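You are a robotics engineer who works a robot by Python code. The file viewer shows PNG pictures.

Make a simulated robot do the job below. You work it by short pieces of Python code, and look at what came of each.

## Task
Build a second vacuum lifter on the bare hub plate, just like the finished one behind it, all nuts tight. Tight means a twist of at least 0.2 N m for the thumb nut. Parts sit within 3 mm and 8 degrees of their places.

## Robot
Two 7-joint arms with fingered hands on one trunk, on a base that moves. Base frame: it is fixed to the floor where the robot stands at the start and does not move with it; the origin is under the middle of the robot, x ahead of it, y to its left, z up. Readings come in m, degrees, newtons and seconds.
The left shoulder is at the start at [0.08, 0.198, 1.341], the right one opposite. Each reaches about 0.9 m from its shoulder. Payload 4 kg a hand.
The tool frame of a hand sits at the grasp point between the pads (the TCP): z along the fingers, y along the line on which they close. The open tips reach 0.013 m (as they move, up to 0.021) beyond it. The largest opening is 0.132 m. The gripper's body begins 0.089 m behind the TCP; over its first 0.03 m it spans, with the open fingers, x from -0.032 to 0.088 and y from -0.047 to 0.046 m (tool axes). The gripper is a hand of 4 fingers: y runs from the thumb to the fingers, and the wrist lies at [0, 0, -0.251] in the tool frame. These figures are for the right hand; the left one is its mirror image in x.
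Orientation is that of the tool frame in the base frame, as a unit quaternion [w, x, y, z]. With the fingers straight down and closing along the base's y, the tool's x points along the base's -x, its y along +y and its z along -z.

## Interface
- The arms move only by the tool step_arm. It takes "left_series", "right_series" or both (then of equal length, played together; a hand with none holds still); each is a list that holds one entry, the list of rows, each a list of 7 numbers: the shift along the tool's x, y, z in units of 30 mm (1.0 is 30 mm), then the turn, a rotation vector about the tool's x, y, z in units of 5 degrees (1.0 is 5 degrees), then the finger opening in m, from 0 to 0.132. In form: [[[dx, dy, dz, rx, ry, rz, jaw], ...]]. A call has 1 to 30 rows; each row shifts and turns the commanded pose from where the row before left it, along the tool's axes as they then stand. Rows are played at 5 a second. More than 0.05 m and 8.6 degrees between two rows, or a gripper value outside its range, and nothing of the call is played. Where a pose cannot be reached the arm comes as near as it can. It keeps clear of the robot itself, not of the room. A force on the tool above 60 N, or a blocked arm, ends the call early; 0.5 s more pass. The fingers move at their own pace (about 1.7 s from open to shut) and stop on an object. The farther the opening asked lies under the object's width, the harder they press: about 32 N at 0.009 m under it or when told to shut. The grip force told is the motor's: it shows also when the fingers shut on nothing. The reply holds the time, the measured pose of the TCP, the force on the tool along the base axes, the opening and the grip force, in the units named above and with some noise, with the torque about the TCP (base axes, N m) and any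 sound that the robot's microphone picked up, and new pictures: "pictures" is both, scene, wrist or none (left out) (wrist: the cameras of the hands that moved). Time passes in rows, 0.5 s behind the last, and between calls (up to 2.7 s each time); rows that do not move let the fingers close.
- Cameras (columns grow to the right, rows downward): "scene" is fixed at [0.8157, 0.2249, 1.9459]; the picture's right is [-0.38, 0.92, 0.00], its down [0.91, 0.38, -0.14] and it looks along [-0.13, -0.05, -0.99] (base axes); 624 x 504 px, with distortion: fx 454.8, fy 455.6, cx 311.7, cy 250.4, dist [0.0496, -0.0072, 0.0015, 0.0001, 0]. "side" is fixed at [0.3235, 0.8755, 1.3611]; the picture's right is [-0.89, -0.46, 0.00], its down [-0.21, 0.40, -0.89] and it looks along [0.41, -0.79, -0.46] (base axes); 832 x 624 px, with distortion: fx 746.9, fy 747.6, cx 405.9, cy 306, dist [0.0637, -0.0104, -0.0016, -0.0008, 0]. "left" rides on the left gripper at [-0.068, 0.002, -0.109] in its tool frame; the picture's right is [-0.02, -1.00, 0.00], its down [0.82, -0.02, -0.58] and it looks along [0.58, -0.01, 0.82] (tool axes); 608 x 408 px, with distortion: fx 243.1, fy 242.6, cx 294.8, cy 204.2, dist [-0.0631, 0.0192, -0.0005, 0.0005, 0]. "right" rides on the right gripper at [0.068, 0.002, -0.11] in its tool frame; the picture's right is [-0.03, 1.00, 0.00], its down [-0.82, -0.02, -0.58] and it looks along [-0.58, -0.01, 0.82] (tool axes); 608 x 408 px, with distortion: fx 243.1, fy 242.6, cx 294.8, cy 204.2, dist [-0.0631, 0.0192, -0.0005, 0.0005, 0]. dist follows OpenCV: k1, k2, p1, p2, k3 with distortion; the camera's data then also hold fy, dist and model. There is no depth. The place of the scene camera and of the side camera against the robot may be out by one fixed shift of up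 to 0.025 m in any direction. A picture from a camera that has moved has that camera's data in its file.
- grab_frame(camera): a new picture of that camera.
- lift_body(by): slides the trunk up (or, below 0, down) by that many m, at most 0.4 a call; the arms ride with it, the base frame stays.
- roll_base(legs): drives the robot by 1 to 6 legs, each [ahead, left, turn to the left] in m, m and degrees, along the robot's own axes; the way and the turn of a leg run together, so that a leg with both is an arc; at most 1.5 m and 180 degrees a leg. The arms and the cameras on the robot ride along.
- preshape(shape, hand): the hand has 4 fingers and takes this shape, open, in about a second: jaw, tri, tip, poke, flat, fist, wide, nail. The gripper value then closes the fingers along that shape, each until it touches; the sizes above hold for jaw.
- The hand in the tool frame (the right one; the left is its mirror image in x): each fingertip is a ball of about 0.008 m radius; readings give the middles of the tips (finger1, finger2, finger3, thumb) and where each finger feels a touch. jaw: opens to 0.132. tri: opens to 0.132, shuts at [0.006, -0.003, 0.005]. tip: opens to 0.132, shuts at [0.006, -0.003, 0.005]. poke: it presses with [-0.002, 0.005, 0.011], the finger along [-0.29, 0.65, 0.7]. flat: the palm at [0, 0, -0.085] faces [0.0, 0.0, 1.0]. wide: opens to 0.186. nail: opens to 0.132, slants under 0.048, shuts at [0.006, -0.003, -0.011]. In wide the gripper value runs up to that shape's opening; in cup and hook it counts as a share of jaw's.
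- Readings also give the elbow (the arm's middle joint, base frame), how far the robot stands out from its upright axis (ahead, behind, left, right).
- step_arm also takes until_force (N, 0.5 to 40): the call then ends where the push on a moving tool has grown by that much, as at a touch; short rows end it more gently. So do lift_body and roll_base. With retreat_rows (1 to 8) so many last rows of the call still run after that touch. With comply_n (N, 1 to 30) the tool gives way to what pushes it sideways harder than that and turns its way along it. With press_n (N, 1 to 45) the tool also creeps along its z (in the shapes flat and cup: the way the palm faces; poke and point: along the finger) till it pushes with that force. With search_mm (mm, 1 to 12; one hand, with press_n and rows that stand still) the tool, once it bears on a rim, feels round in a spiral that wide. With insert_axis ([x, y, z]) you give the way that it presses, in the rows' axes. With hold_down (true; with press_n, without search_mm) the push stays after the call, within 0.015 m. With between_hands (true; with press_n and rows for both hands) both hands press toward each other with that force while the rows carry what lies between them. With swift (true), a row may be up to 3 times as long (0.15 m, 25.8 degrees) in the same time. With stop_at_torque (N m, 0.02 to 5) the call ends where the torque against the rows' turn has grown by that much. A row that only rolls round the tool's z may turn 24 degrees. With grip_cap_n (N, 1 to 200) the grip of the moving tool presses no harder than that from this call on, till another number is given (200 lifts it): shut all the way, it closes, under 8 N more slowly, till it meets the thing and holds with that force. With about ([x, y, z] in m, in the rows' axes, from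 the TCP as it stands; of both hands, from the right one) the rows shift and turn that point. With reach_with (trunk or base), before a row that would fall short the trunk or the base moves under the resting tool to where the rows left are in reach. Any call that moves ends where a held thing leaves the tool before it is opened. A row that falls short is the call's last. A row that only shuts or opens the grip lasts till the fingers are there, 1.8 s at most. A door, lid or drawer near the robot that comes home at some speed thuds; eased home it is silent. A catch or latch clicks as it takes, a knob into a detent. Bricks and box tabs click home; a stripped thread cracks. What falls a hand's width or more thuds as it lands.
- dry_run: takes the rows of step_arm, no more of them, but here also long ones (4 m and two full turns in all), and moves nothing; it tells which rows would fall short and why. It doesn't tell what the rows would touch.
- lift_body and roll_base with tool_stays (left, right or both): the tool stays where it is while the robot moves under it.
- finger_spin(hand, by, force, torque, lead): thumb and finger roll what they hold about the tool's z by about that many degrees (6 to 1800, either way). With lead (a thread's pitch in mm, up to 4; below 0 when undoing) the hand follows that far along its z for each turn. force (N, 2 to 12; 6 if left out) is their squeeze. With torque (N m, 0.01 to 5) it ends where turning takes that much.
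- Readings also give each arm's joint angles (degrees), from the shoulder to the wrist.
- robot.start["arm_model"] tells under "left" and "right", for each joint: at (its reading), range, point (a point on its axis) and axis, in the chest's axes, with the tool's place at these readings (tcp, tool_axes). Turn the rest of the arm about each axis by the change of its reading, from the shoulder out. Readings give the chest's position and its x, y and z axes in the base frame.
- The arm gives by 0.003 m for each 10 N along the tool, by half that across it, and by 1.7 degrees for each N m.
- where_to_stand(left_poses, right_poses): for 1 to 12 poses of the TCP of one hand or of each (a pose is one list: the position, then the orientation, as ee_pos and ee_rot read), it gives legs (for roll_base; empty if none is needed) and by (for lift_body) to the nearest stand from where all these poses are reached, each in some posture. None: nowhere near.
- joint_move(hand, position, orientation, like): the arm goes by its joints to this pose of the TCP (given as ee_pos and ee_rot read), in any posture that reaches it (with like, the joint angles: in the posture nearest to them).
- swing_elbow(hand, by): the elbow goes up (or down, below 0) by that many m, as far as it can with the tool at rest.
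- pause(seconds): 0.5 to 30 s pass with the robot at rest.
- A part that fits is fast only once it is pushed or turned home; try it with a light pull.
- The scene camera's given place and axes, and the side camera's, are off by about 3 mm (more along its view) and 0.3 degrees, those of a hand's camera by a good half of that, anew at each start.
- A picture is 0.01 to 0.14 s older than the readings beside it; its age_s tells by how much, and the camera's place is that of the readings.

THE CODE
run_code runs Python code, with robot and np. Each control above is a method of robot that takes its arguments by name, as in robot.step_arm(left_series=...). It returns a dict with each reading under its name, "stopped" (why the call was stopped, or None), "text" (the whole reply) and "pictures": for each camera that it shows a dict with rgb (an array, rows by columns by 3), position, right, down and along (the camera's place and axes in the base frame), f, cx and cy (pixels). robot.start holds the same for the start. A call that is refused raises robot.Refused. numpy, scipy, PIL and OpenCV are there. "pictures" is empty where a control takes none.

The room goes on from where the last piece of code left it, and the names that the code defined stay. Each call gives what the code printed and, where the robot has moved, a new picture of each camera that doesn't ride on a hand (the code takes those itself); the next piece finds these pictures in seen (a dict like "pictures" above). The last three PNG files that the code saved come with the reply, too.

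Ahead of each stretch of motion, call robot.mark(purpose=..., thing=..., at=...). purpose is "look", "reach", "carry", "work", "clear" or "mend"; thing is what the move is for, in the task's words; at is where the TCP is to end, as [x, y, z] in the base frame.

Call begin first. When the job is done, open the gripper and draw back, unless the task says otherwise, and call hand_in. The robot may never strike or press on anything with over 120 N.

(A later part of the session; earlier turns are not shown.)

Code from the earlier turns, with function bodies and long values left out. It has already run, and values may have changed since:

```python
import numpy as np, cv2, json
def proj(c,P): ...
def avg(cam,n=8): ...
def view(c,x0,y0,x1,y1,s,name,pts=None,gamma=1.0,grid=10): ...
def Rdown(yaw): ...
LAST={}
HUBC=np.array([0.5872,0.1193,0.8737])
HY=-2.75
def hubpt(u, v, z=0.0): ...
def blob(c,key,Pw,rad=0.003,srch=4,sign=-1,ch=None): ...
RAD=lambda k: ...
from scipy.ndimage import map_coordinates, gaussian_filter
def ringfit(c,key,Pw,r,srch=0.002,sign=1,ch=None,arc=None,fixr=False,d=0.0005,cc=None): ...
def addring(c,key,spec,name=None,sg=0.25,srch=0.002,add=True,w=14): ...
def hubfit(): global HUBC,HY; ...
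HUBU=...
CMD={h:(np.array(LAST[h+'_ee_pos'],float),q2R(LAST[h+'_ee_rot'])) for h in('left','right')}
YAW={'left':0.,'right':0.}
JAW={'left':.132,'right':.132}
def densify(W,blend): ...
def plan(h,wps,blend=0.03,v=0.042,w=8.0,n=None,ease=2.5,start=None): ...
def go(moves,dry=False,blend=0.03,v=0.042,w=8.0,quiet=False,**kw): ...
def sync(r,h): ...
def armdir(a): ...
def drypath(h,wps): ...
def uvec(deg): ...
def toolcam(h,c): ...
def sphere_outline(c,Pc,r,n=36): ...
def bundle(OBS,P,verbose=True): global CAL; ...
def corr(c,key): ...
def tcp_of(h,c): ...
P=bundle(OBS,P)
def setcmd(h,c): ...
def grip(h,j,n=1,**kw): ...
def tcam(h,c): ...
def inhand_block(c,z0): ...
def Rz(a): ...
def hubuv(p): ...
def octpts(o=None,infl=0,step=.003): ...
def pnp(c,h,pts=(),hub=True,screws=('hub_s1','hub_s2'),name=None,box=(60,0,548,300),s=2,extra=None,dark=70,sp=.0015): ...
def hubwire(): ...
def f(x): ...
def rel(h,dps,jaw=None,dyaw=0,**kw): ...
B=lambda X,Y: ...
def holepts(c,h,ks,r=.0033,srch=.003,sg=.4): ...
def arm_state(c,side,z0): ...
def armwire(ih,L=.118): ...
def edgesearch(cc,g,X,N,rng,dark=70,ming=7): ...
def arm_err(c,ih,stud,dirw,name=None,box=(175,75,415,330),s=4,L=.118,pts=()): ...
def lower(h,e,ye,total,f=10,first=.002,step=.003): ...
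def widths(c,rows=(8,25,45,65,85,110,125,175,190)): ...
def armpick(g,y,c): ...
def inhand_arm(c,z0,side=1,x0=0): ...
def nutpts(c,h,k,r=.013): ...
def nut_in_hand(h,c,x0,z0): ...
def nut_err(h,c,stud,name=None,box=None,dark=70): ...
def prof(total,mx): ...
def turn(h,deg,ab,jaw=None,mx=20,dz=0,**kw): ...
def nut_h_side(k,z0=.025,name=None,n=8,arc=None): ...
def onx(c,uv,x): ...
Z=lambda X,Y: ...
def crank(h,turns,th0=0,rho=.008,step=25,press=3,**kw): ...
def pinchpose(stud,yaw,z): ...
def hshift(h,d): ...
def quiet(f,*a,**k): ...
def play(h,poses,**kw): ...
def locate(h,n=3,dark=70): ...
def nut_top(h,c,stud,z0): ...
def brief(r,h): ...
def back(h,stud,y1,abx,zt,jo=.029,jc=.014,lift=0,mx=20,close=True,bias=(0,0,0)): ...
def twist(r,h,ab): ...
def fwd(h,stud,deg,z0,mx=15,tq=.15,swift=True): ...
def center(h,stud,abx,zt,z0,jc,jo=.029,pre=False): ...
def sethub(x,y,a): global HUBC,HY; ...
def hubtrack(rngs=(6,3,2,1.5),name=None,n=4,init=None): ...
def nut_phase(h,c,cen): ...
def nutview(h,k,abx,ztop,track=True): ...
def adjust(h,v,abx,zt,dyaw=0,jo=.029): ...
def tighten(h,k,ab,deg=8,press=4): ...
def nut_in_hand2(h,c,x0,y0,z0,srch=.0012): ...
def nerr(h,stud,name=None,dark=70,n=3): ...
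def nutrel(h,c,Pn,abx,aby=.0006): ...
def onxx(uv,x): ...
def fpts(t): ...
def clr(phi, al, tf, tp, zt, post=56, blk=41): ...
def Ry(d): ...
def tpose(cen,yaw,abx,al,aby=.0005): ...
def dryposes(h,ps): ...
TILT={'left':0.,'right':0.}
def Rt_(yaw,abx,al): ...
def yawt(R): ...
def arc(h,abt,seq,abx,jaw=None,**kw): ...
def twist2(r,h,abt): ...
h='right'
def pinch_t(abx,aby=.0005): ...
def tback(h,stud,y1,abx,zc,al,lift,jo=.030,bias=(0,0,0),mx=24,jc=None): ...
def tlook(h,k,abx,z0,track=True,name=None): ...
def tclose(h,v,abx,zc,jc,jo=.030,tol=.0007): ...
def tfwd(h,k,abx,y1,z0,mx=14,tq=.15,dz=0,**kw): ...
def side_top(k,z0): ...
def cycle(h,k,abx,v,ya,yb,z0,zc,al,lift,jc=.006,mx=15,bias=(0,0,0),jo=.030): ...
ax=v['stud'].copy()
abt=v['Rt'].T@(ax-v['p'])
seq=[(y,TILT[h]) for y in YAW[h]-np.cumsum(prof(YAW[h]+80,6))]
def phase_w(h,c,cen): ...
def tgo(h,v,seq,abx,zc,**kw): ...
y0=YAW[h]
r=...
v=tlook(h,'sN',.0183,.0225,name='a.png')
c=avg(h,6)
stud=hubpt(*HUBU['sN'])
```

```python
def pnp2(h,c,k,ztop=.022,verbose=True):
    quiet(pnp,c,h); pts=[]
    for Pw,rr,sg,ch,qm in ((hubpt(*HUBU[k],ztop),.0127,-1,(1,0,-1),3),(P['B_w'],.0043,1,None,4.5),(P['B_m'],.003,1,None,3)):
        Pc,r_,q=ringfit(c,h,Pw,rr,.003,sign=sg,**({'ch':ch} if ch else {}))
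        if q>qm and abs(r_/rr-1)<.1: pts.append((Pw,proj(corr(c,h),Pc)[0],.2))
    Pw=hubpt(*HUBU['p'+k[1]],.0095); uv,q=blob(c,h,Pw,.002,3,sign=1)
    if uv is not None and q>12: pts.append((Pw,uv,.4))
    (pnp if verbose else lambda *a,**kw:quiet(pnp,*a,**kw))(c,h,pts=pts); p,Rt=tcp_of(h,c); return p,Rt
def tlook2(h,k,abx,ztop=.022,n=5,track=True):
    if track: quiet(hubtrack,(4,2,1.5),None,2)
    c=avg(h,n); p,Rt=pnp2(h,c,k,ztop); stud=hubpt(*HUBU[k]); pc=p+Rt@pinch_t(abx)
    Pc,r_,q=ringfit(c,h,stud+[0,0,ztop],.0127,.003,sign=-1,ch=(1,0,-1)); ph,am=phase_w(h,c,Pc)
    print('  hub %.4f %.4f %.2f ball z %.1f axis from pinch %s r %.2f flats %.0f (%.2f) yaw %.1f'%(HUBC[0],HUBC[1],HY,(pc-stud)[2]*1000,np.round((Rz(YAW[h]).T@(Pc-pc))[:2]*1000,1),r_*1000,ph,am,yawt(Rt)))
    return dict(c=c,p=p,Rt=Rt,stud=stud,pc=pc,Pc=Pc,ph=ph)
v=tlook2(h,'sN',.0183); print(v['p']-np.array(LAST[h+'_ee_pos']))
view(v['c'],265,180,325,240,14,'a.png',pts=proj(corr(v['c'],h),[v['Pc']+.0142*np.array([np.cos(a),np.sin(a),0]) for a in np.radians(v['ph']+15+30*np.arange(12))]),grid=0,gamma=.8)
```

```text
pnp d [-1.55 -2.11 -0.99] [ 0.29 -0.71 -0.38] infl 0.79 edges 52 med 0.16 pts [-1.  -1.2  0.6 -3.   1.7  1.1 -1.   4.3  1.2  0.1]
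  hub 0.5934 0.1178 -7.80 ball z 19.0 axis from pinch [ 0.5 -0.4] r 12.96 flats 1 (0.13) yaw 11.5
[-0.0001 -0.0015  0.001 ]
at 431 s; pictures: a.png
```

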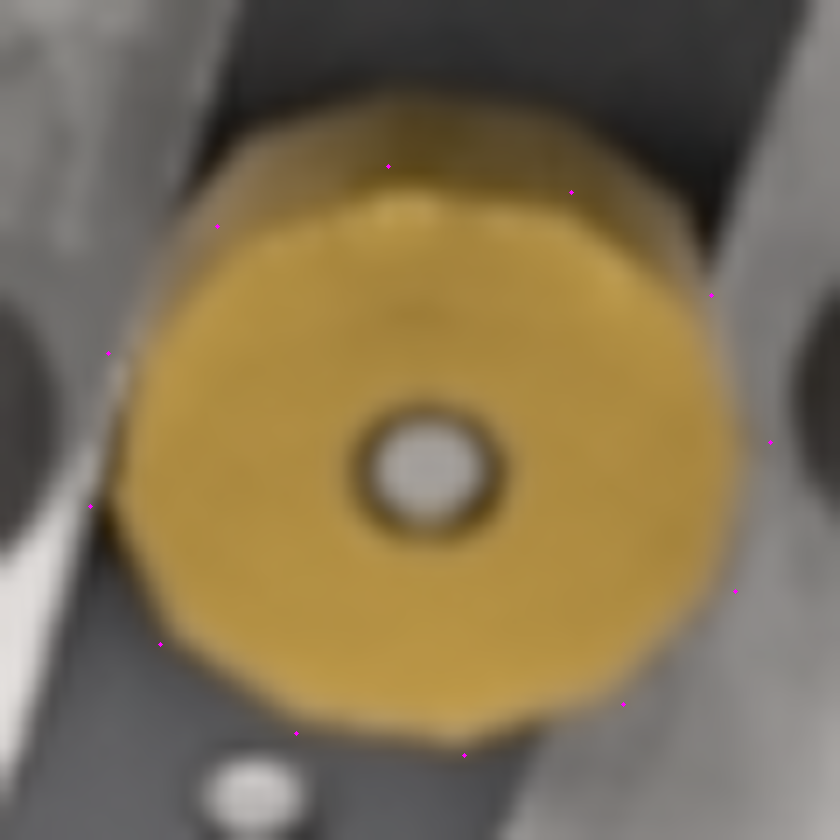

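```python
robot.mark(purpose='work',thing='thumb nut on the near arm',at=[float(x) for x in tpose(v['stud']+[0,0,.0185],-15,.0183,8)[0]])
v['stud']=v['Pc']-[0,0,.022]
r=tgo(h,v,[(7,8,0,.030,.5),(2,8,0,.030,1)],.0183,.0185)
v=tlook2(h,'sN',.0183)
view(v['c'],180,110,420,280,4,'a.png',grid=0,gamma=.8)
```

```text
tgo t 431.7 yaw 2 F [0.2, 0.4, -0.5] Tz 0.06 gf 0 op 0.0294 
pnp d [-0.03 -1.24  0.79] [-0.02 -0.14  0.79] infl -0.14 edges 34 med 0.11 pts [-0.2 -0.8  1.3 -3.3 -0.3  1.1 -1.1  5.5  5.3  7.1]
  hub 0.5935 0.1178 -7.79 ball z 19.7 axis from pinch [0.4 0.6] r 13.03 flats 2 (0.09) yaw 2.5
at 432 s; pictures: scene, side, a.png
```

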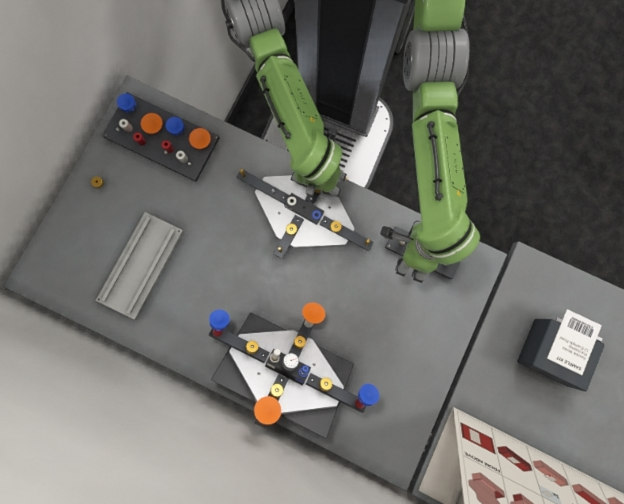

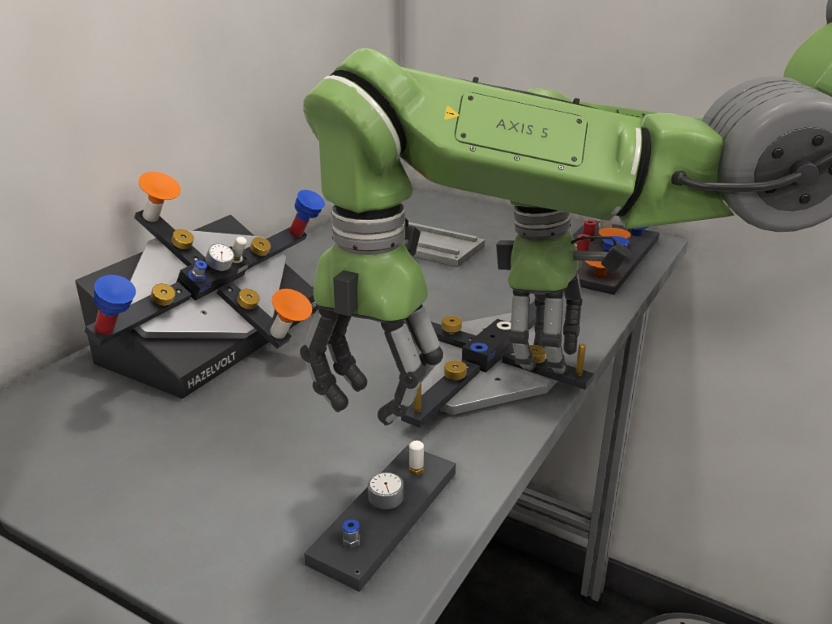

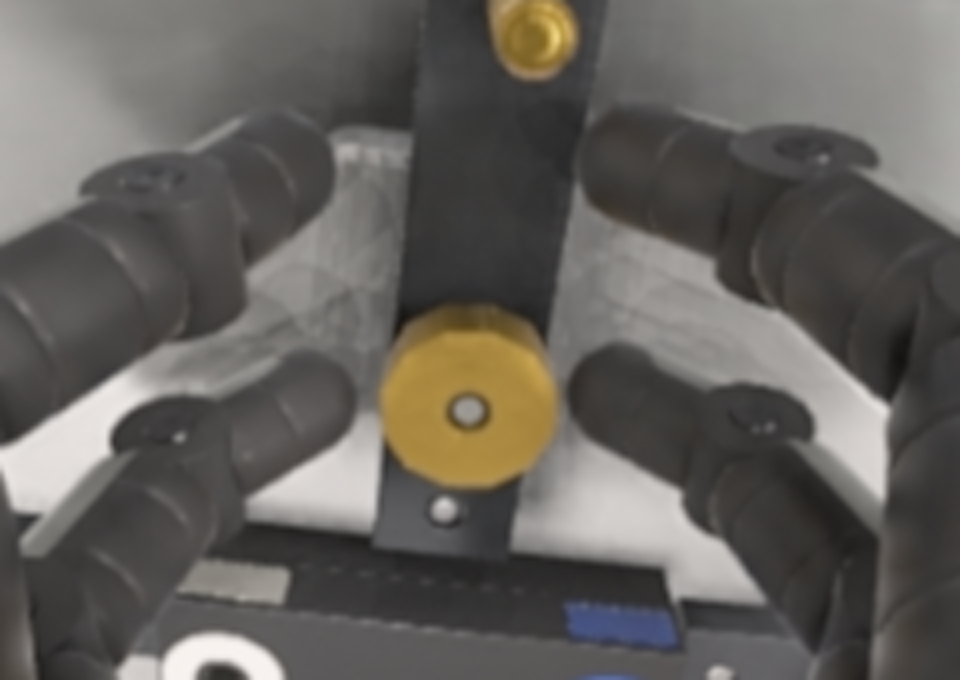

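```python
p0,R0=CMD[h]; d=Rz(YAW[h])@np.array([.0004,.0008,0])+[0,0,-.0008]
r=play(h,[(p0+d,R0,.030)]*2+[(p0+d,R0,.010)],grip_cap_n=200); print(brief(r,h),r[h+'_touch'],r[h+'_fingertips'])
def ttight(h,abx,deg,tq=.3,mx=4,abt=None,**kw):
    abt=pinch_t(abx) if abt is None else abt; n=max(2,int(np.ceil(deg/mx)))
    r=arc(h,abt,[(YAW[h]-deg*(i+1)/n,TILT[h]) for i in range(n)],abx,stop_at_torque=tq,**kw); tw=twist2(r,h,abt)
    print(brief(r,h),'twist %.2f'%tw,r.get(h+'_touch')); return r,tw
v=tlook2(h,'sN',.0183)
view(v['c'],180,110,420,280,4,'a.png',grid=0,gamma=.8)
```

```text
t 437.2 yaw 2 F [-0.6, -0.1, -1.3] Tz 0.01 gf 18 op 0.0154  [None, [-0.0193, 0.0126, 0.0049], [-0.0178, -0.0117, 0.0045], None] [[0.0175, 0.0022, 0.0007], [-0.0183, 0.0168, 0.0052], [-0.0178, -0.0159, 0.0048], [0.0181, -0.0063, 0.0016]]
pnp d [ 0.02 -0.94  1.52] [ 0.02 -0.16  0.21] infl -0.20 edges 38 med 0.13 pts [-0.7 -6.4  0.3 -4.6  0.9  0.3 -0.9  3.8]
  hub 0.5934 0.1178 -7.80 ball z 17.7 axis from pinch [-1.  -0.1] r 12.92 flats 3 (0.06) yaw 2.1
at 437 s; pictures: scene, side, a.png
```

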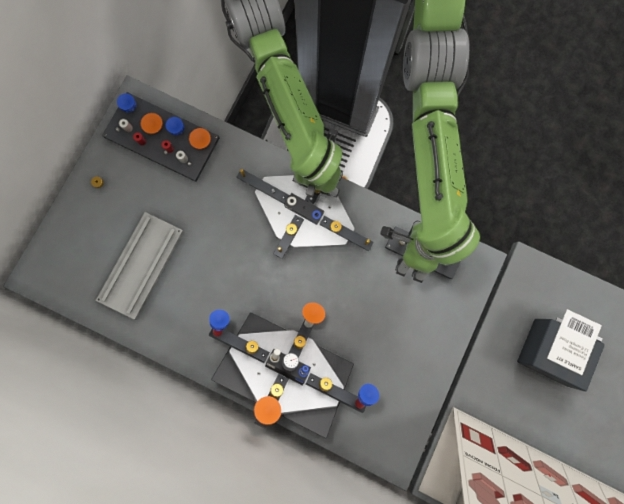

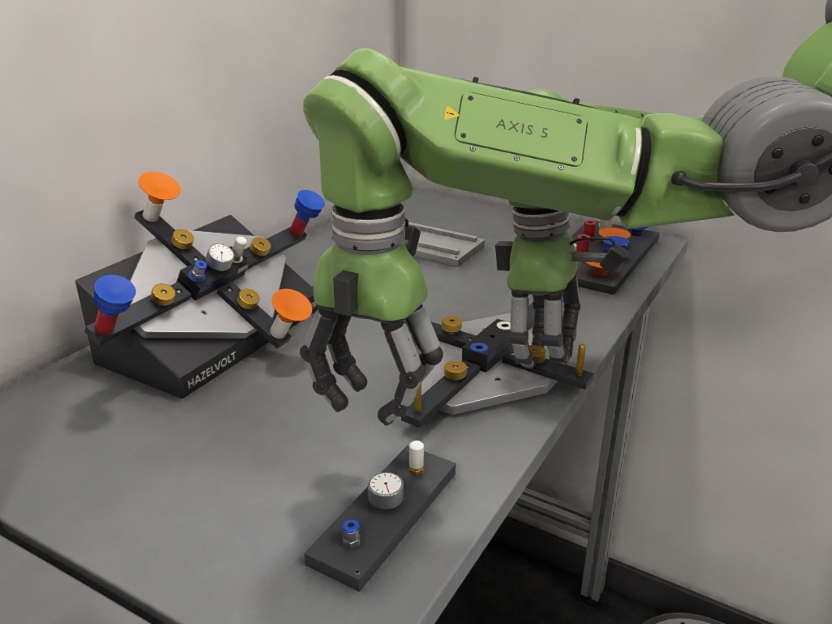

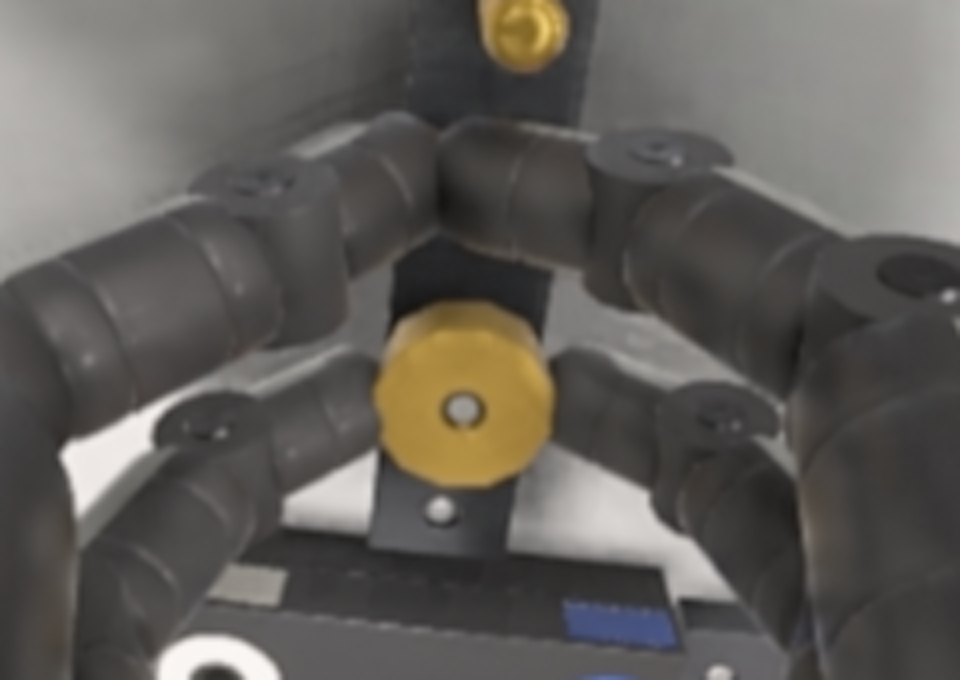

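```python
JAW[h]=.006
r=robot.step_arm(right_series=[[[0,0,0,0,0,0,.006]]]); print(brief(r,h),r[h+'_touch'])
abt=pinch_t(.0181,.0003)
r,tw=ttight(h,.0183,12,tq=.25,abt=abt)
if not r['stopped'] and tw<.27 and np.hypot(*r[h+'_ft_force'][:2])<4: r,tw=ttight(h,.0183,8,tq=.25,abt=abt)
v=tlook2(h,'sN',.0183)
view(v['c'],180,110,420,280,4,'a.png',grid=0,gamma=.8)
```

```text
t 442.4 yaw 2 F [-0.1, -0.8, -2.9] Tz 0.10 gf 32 op 0.0155  [None, [-0.0193, 0.0135, 0.0042], [-0.018, -0.0123, 0.004], None]
t 443.5 yaw -10 F [-0.1, -2.8, -0.6] Tz 0.25 gf 32 op 0.0155  twist 0.30 [None, [-0.0189, 0.0131, 0.0037], [-0.018, -0.0121, 0.0041], None]
pnp d [ 0.59 -0.51 -1.39] [-0.07 -0.59  0.24] infl 0.15 edges 37 med 0.06 pts [-0.2 -7.2 -0.  -4.4  2.3 -0.2 -1.6  2.5 19.4  1.4]
  hub 0.5935 0.1178 -7.76 ball z 16.4 axis from pinch [-1.4 -0.2] r 12.82 flats 25 (0.14) yaw -9.6
at 445 s; pictures: scene, side, a.png
```

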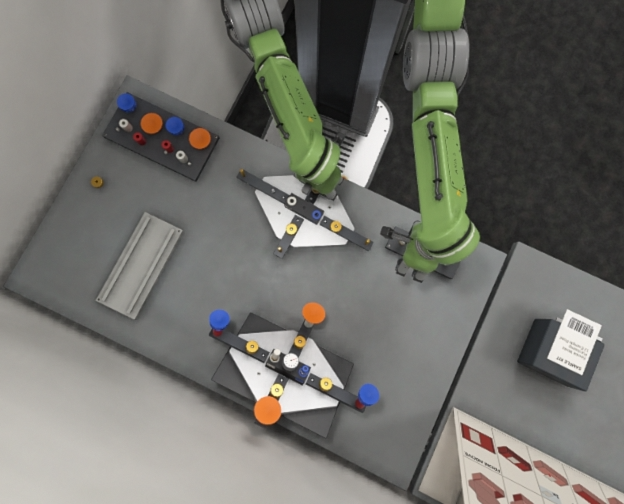

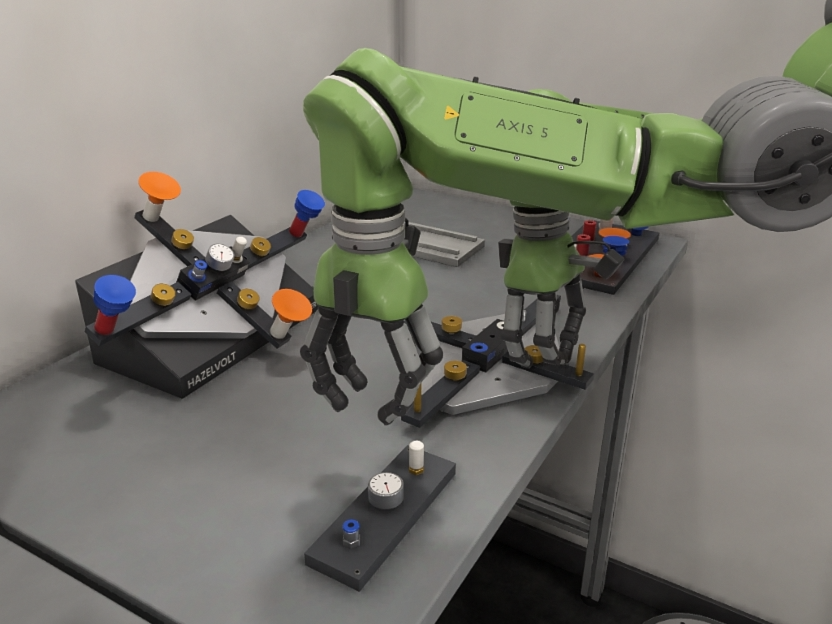

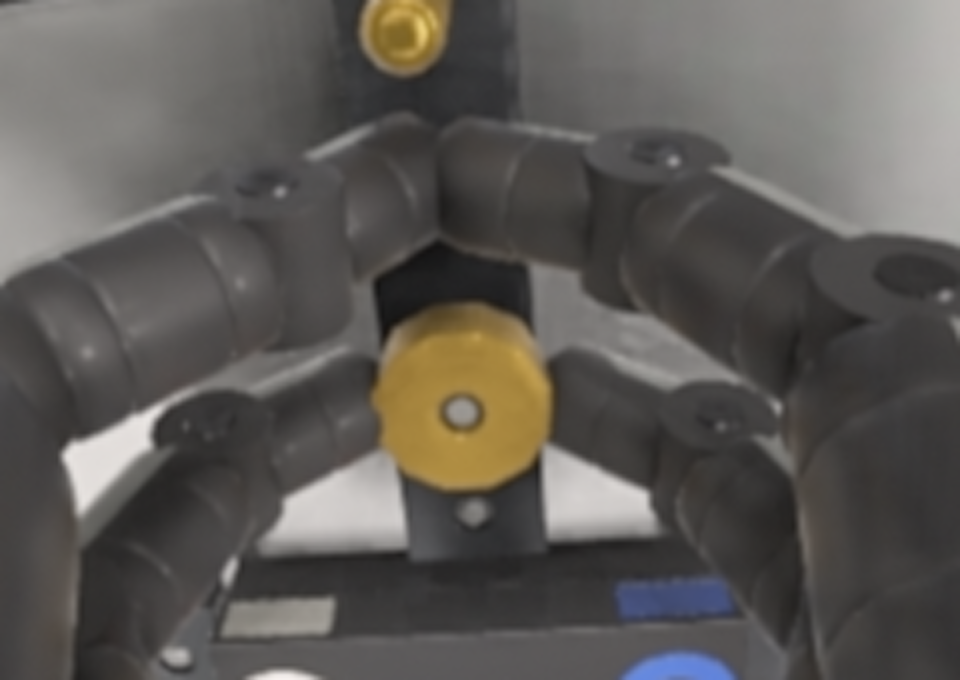

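```python
r,tw=ttight(h,.0183,3,tq=.2,abt=abt)
print(r['text'][-300:])
print([round(twist2(x,h,abt),2) for x in [r,robot.pause(seconds=.5)]])
```

```text
t 447.5 yaw -12 F [1.1, -1.8, -1.4] Tz 0.31 gf 32 op 0.0155  twist 0.34 [None, [-0.0186, 0.013, 0.0038], [-0.0181, -0.0123, 0.0039], None]
e tool's z of: [70.0, -280.0]
trunk travel left (down, up): [-0.837, 0.003]
robot x, y, heading: [0.1611, 0.0173, -0.3]
stands out: [0.511, 0.275, 0.415, 0.292]
chest position: [0.1649, 0.0212, 1.4258]
chest axes: [[1.0, -0.0001, -0.0019], [0.0001, 1.0, -0.001], [0.0019, 0.001, 1.0]]
stops so far: 1
[np.float64(0.34), np.float64(0.27)]
at 448 s; pictures: scene, side
```

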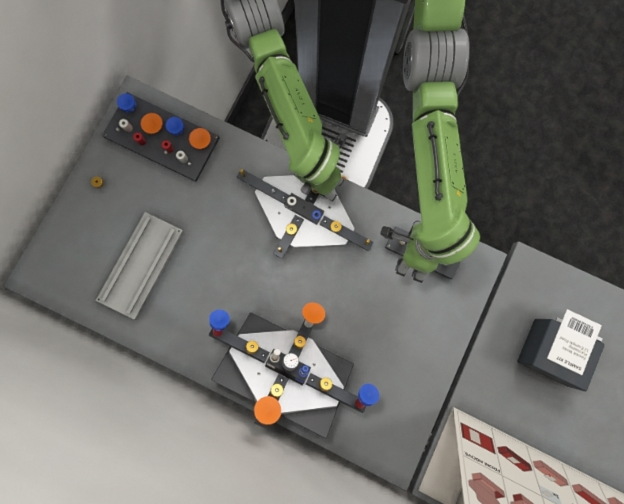

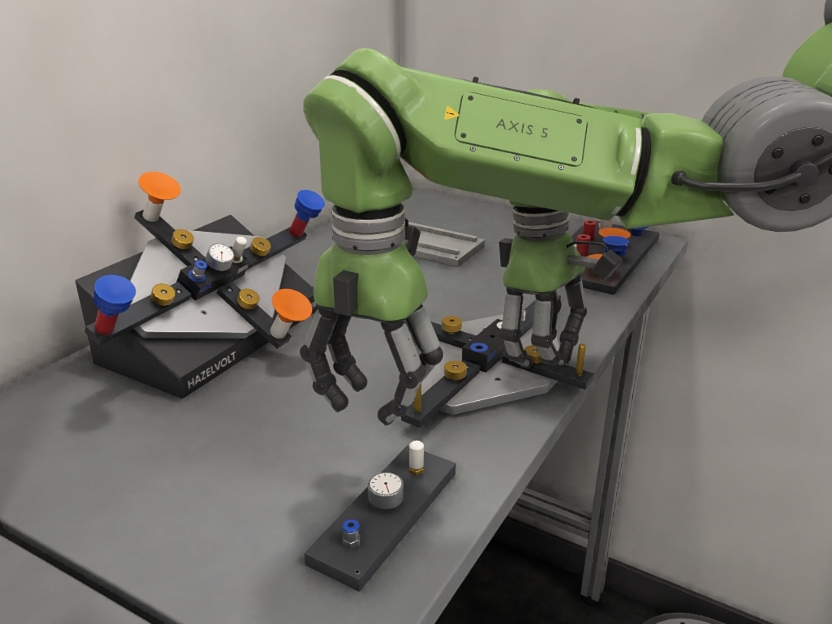

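```python
sF=hubpt(*HUBU['sF']); sN=hubpt(*HUBU['sN'])
print(dryposes(h,[tpose(sN+[0,0,.07],-5,.0183,6),tpose(sF+[0,0,.07],84,-.0183,12)]+[tpose(sF+[0,0,.022],y,-.0183,12) for y in np.linspace(84,-90,9)]))
print(dryposes(h,[tpose(sN+[0,0,.07],-5,.0183,6),tpose(sF+[0,0,.07],84,-.0183,12)]+[tpose(sF+[0,0,.022],y,-.0183,12) for y in np.linspace(84,-100,9)]))
print(LAST['left_ee_pos'],LAST['left_joint angles'])
```

```text
every row is in reach
right hand would fall short: row 11 (row 11: joint 7 at its end (1 is at the shoulder); short by 0.002 m and 8.0 degrees; another posture of the arm reaches the last pose; with reach_with the robot looks for a place from which the rows are in reach)
[0.6113, 0.3791, 0.9631] [23.5, -20.8, 71.7, 50.3, 44.2, -126.3, 23.2]
at 450 s; pictures: scene, side
```

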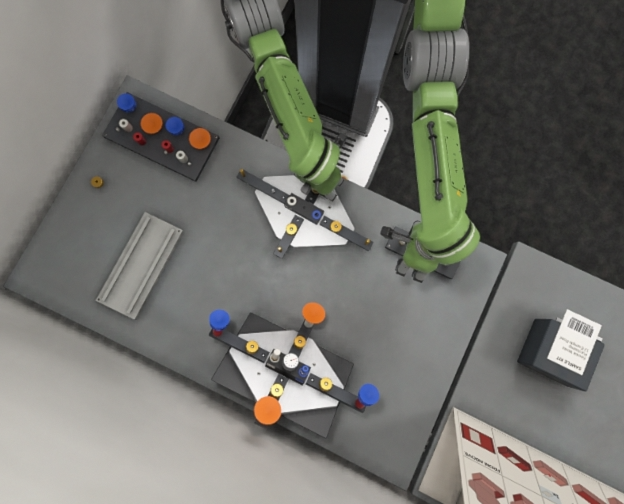

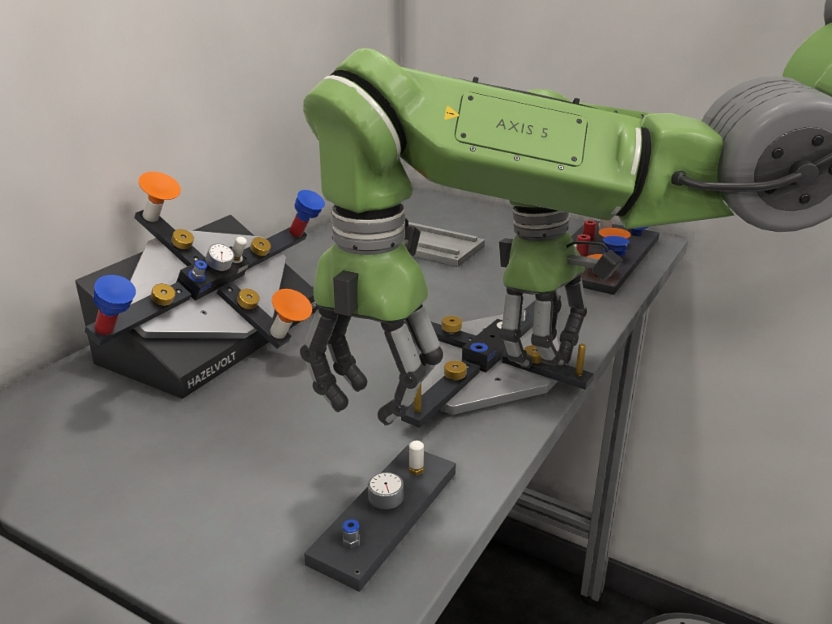

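```python
def RB(y,b): return Rz(y)@Ry(b)@Rdown(0)
def path2(h,b0,wps,blend=.02,v=.04,w=8.,ease=2.5):
    """wps: (tcp,yaw,beta,jaw) -> list of (p,R,jaw)"""
    W=np.array([np.r_[CMD[h][0],YAW[h],b0,JAW[h]]]+[np.r_[p,y,b,j] for p,y,b,j in wps]); D=densify(W,blend)
    dl=np.maximum(np.maximum(np.linalg.norm(np.diff(D[:,:3],axis=0),axis=1)/v,np.hypot(np.diff(D[:,3]),np.diff(D[:,4]))/w),1e-6); S=np.r_[0,np.cumsum(dl)]
    n=max(2,int(np.ceil(S[-1]+min(ease,S[-1]+1)))); ea=min(max(n-S[-1],1e-3),n/2); t=np.arange(1,n+1.)
    u=np.where(t<ea,t*t/(2*ea),np.where(t>n-ea,n-ea-(n-t)**2/(2*ea),t-ea/2))/(n-ea)*S[-1]
    Q=np.array([np.interp(u,S,D[:,i]) for i in range(6)]).T
    return [(q[:3],RB(q[3],q[4]),q[5]) for q in Q]
robot.mark(purpose='clear',thing='thumb nut on the near arm',at=[float(x) for x in CMD[h][0]+[0,0,.045]])
r=robot.step_arm(right_series=[[[0,0,0,0,0,0,.030]]]); JAW[h]=.030; print(brief(r,h))
CMD[h]=(np.array(r[h+'_ee_pos'])+[0,-.0008,.0018],Rt_(YAW[h],.0183,8))
pA=tpose(sF+[0,0,.064],78,-.0183,12)[0]; pB=tpose(sF+[0,0,.039],84,-.0183,12)[0]
ps=path2(h,8,[(CMD[h][0]+[0,0,.046],YAW[h]+4,7,.030),(pA,78,-12,.031),(pB,84,-12,.031)])
print(len(ps)); robot.mark(purpose='reach',thing='thumb nut on the far arm',at=[float(x) for x in tpose(sF+[0,0,.024],84,-.0183,12)[0]])
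r=play(h,ps); YAW[h]=84; TILT[h]=12; print(brief(r,h),r[h+'_joint angles'])
v=tlook(h,'sF',-.0183,.0267); pnp(v['c'],h,name='a.png',box=(0,0,608,408),s=1.7)
```

```text
t 451.3 yaw -13 F [-0.4, 0.9, 0.5] Tz 0.04 gf 0 op 0.0297 
16
t 455.0 yaw 84 F [0.5, 0.5, 0.4] Tz 0.00 gf 0 op 0.0297  [-32.4, 13.4, 23.7, 64.0, 151.0, 114.8, 1.7]
  hub 0.5932 0.1179 -7.92 | ball z 39.4 nut top 27.5 | axis from pinch: hub [ 0.8 -1.1] outer [ 1.3 -1.2] hole [ 1.8 -1.2](q3.4)
pnp d [ 0.45 -0.05  0.4 ] [-0.02  0.02  0.02] infl -0.07 edges 55 med 0.06 pts [-0.1  0. ]
at 455 s; pictures: scene, side, a.png
```

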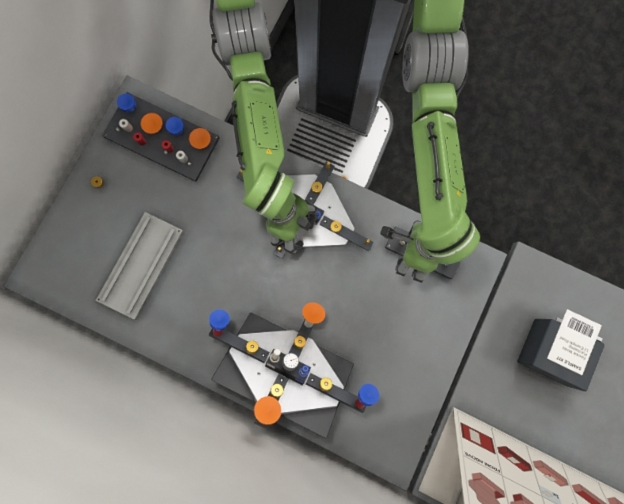

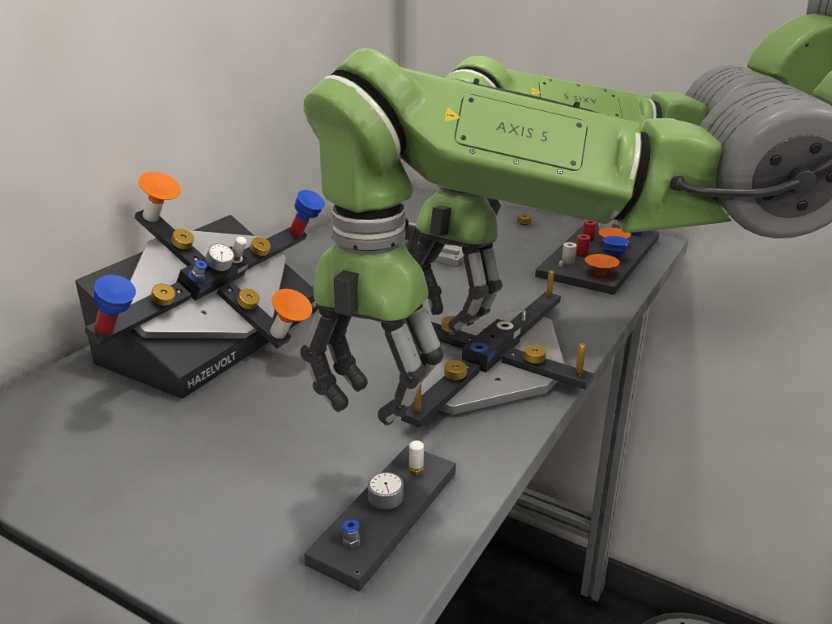

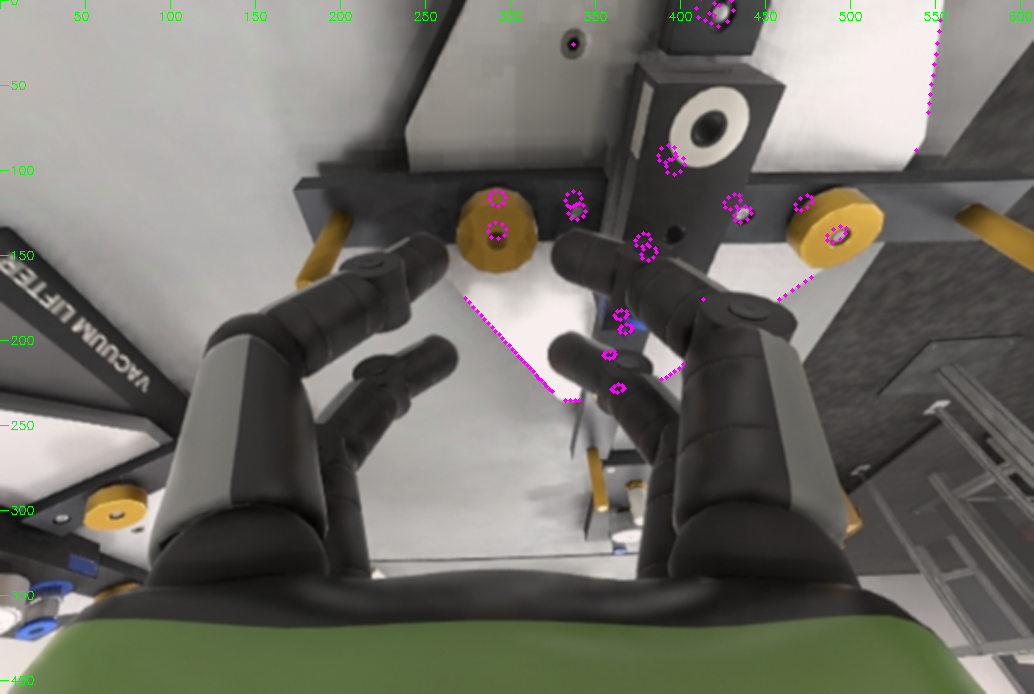

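```python
r=tgo(h,v,[(84,12,0,.031,.3),(84,12,0,.031,.8),(84,12,0,.030,1)],-.0183,.0240)
v=tlook(h,'sF',-.0183,.0267,name='a.png')
robot.mark(purpose='work',thing='thumb nut on the far arm',at=[float(x) for x in tpose(v['stud']+[0,0,.0225],-86,-.0183,12)[0]])
def tclose(h,v,abx,zc,jc,jo=.030,tol=.0007,**kw):
    ax=(v['stud']+v['Pc'])/2; ax[2]=v['stud'][2]+zc; d=ax-v['pc']; p0,R0=CMD[h]
    if np.hypot(*d[:2])>.0035: print('far off',d); return None
    mv=np.hypot(*d[:2])>tol or abs(d[2])>.0008
    ps=([(p0+d,R0,jo)]*2 if mv else [])+[(p0+d*mv,R0,jc)]
    r=play(h,ps,**kw); print('  close',np.round(d*1000,1),'moved' if mv else '',brief(r,h)); return r
r=tclose(h,v,-.0183,.0242,.006,grip_cap_n=14); print(r[h+'_touch'],r[h+'_fingertips'])
v=tlook(h,'sF',-.0183,.0267,name='b.png',track=False)
```

```text
tgo t 455.8 yaw 84 F [0.6, -0.4, 0.8] Tz 0.00 gf 0 op 0.0297 
  hub 0.5933 0.1178 -7.90 | ball z 24.3 nut top 27.5 | axis from pinch: hub [0.5 0.8] outer [1.  0.8] hole [1.6 0.8](q3.7)
  close [-0.7  0.8 -0.1] moved t 457.1 yaw 84 F [-1.0, 0.7, -0.2] Tz -0.03 gf 14 op 0.0189 
[[0.0194, 0.0136, 0.0051], None, None, [0.0184, -0.0117, 0.0052]] [[0.0184, 0.0177, 0.0051], [-0.0176, 0.0049, -0.0002], [-0.0176, -0.0056, -0.0002], [0.0188, -0.0167, 0.0054]]
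  hub 0.5933 0.1178 -7.90 | ball z 22.6 nut top 27.4 | axis from pinch: hub [-0.5  0.1] outer [0.  0.1] hole [ 0.6 -0. ](q3.2)
at 457 s; pictures: scene, side, a.png, b.png
```

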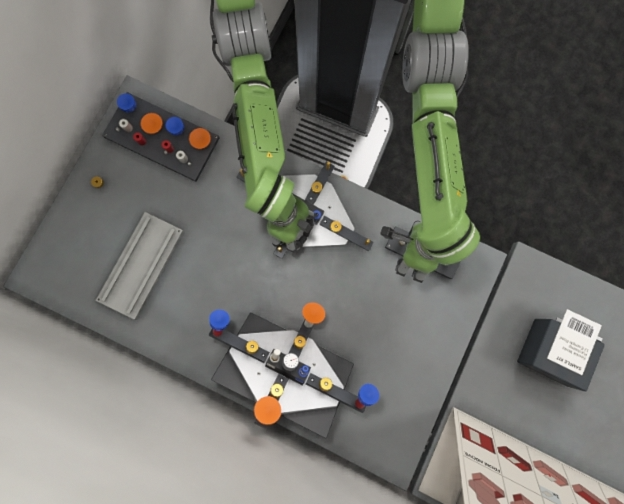

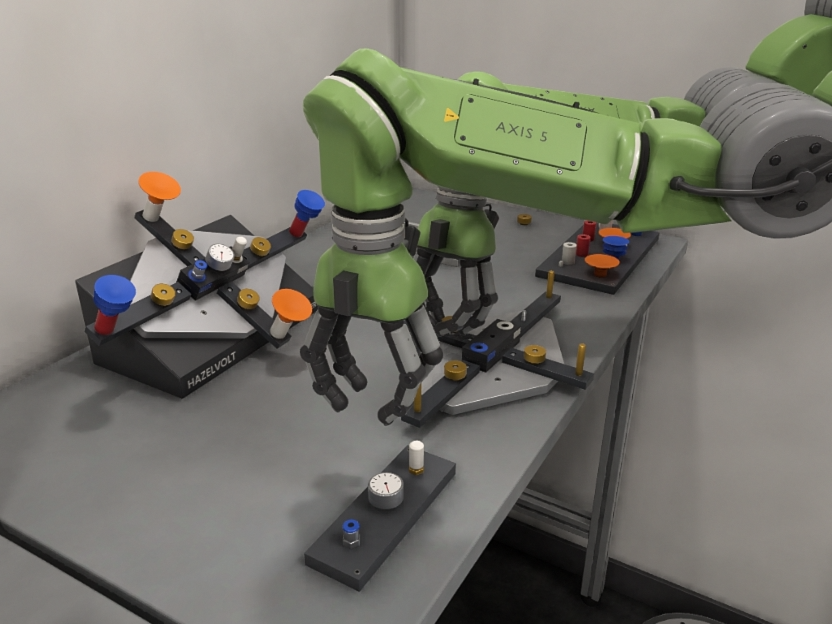

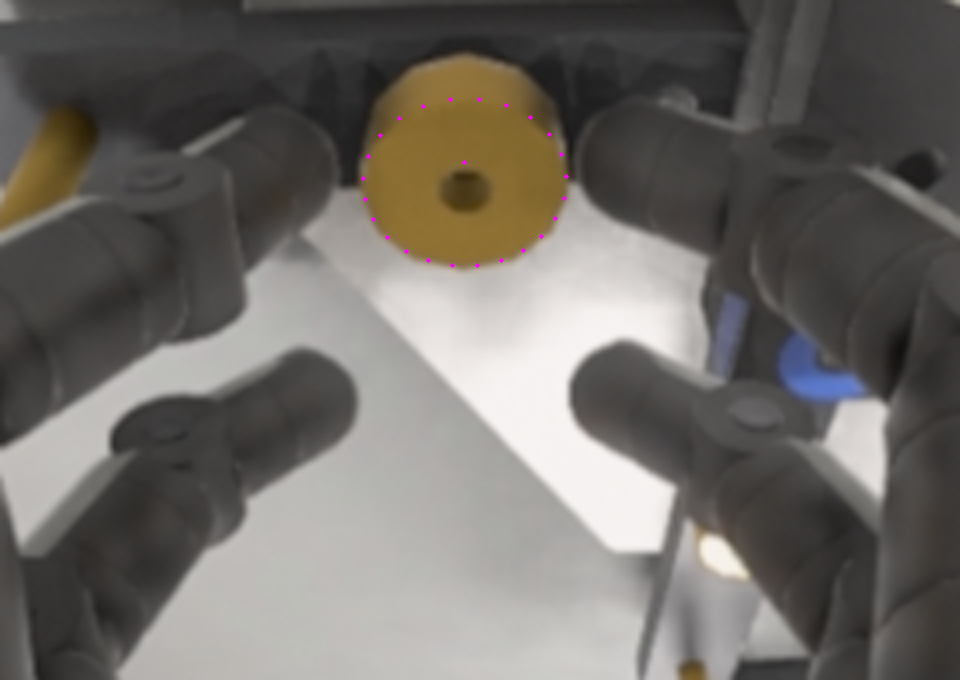

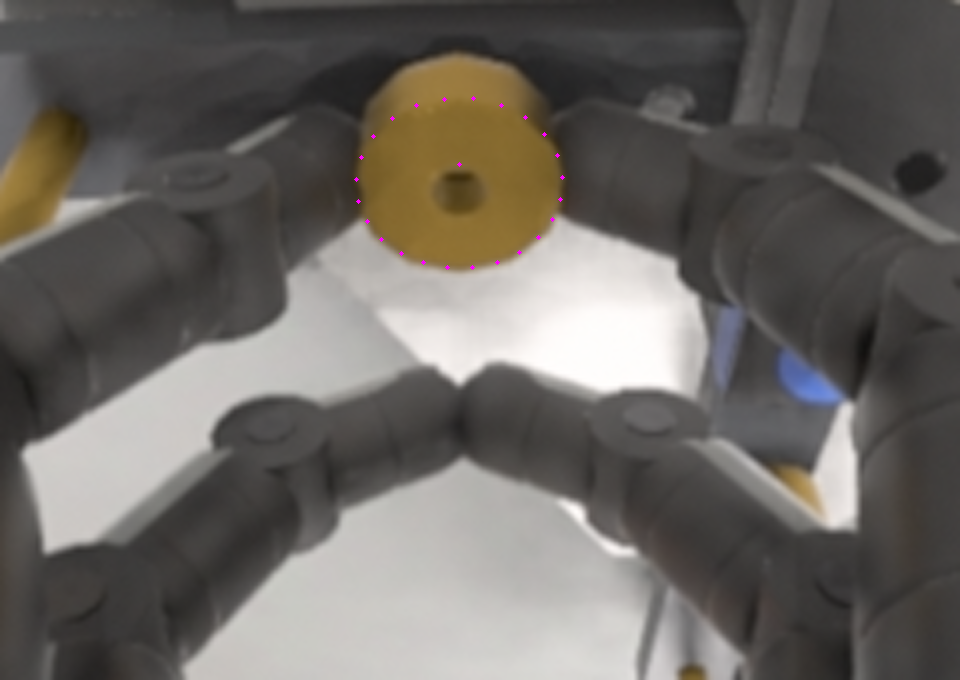

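```python
r,abt=tfwd(h,'sF',-.0183,-86,.0272,mx=8.4,press_n=1.5); print(r.get(h+'_touch'),r.get(h+'_joint angles'))
v=tlook(h,'sF',-.0183,.0267,name='b.png'); pnp(v['c'],h,name='a.png',box=(0,0,608,408),s=1.7)
if not r['stopped']:
    r=tback(h,v['stud'],84,-.0183,.0235,12,.018)
    v=tlook(h,'sF',-.0183,.0267)
```

```text
fwd: ball z 22.7 top 27.3 e [-0.4  0.2] | t 461.9 yaw -87 F [1.3, -2.1, 2.2] Tz -0.02 gf 14 op 0.0172  twist 0.00
[[0.019, 0.0123, 0.0049], None, None, [0.0183, -0.012, 0.0044]] [-38.9, 28.6, 9.2, 56.7, 124.5, 127.1, 168.7]
  hub 0.5932 0.1178 -7.75 | ball z 21.0 nut top 29.1 | axis from pinch: hub [-1.7  0.1] outer [ 0.1 -0.1] hole [ 0.6 -0.2](q5.0)
pnp d [-0.18 -1.75  1.31] [-0.07  0.02  0.3 ] infl 0.05 edges 28 med 0.19 pts []
back t 465.8 yaw 84 F [-0.3, 0.2, 0.1] Tz -0.06 gf 0 op 0.0293 
  hub 0.5933 0.1177 -7.89 | ball z 24.5 nut top 26.9 | axis from pinch: hub [-1.6 -0.6] outer [-1.5 -0.7] hole [-0.9 -0.8](q3.6)
at 466 s; pictures: scene, side, b.png, a.png
```

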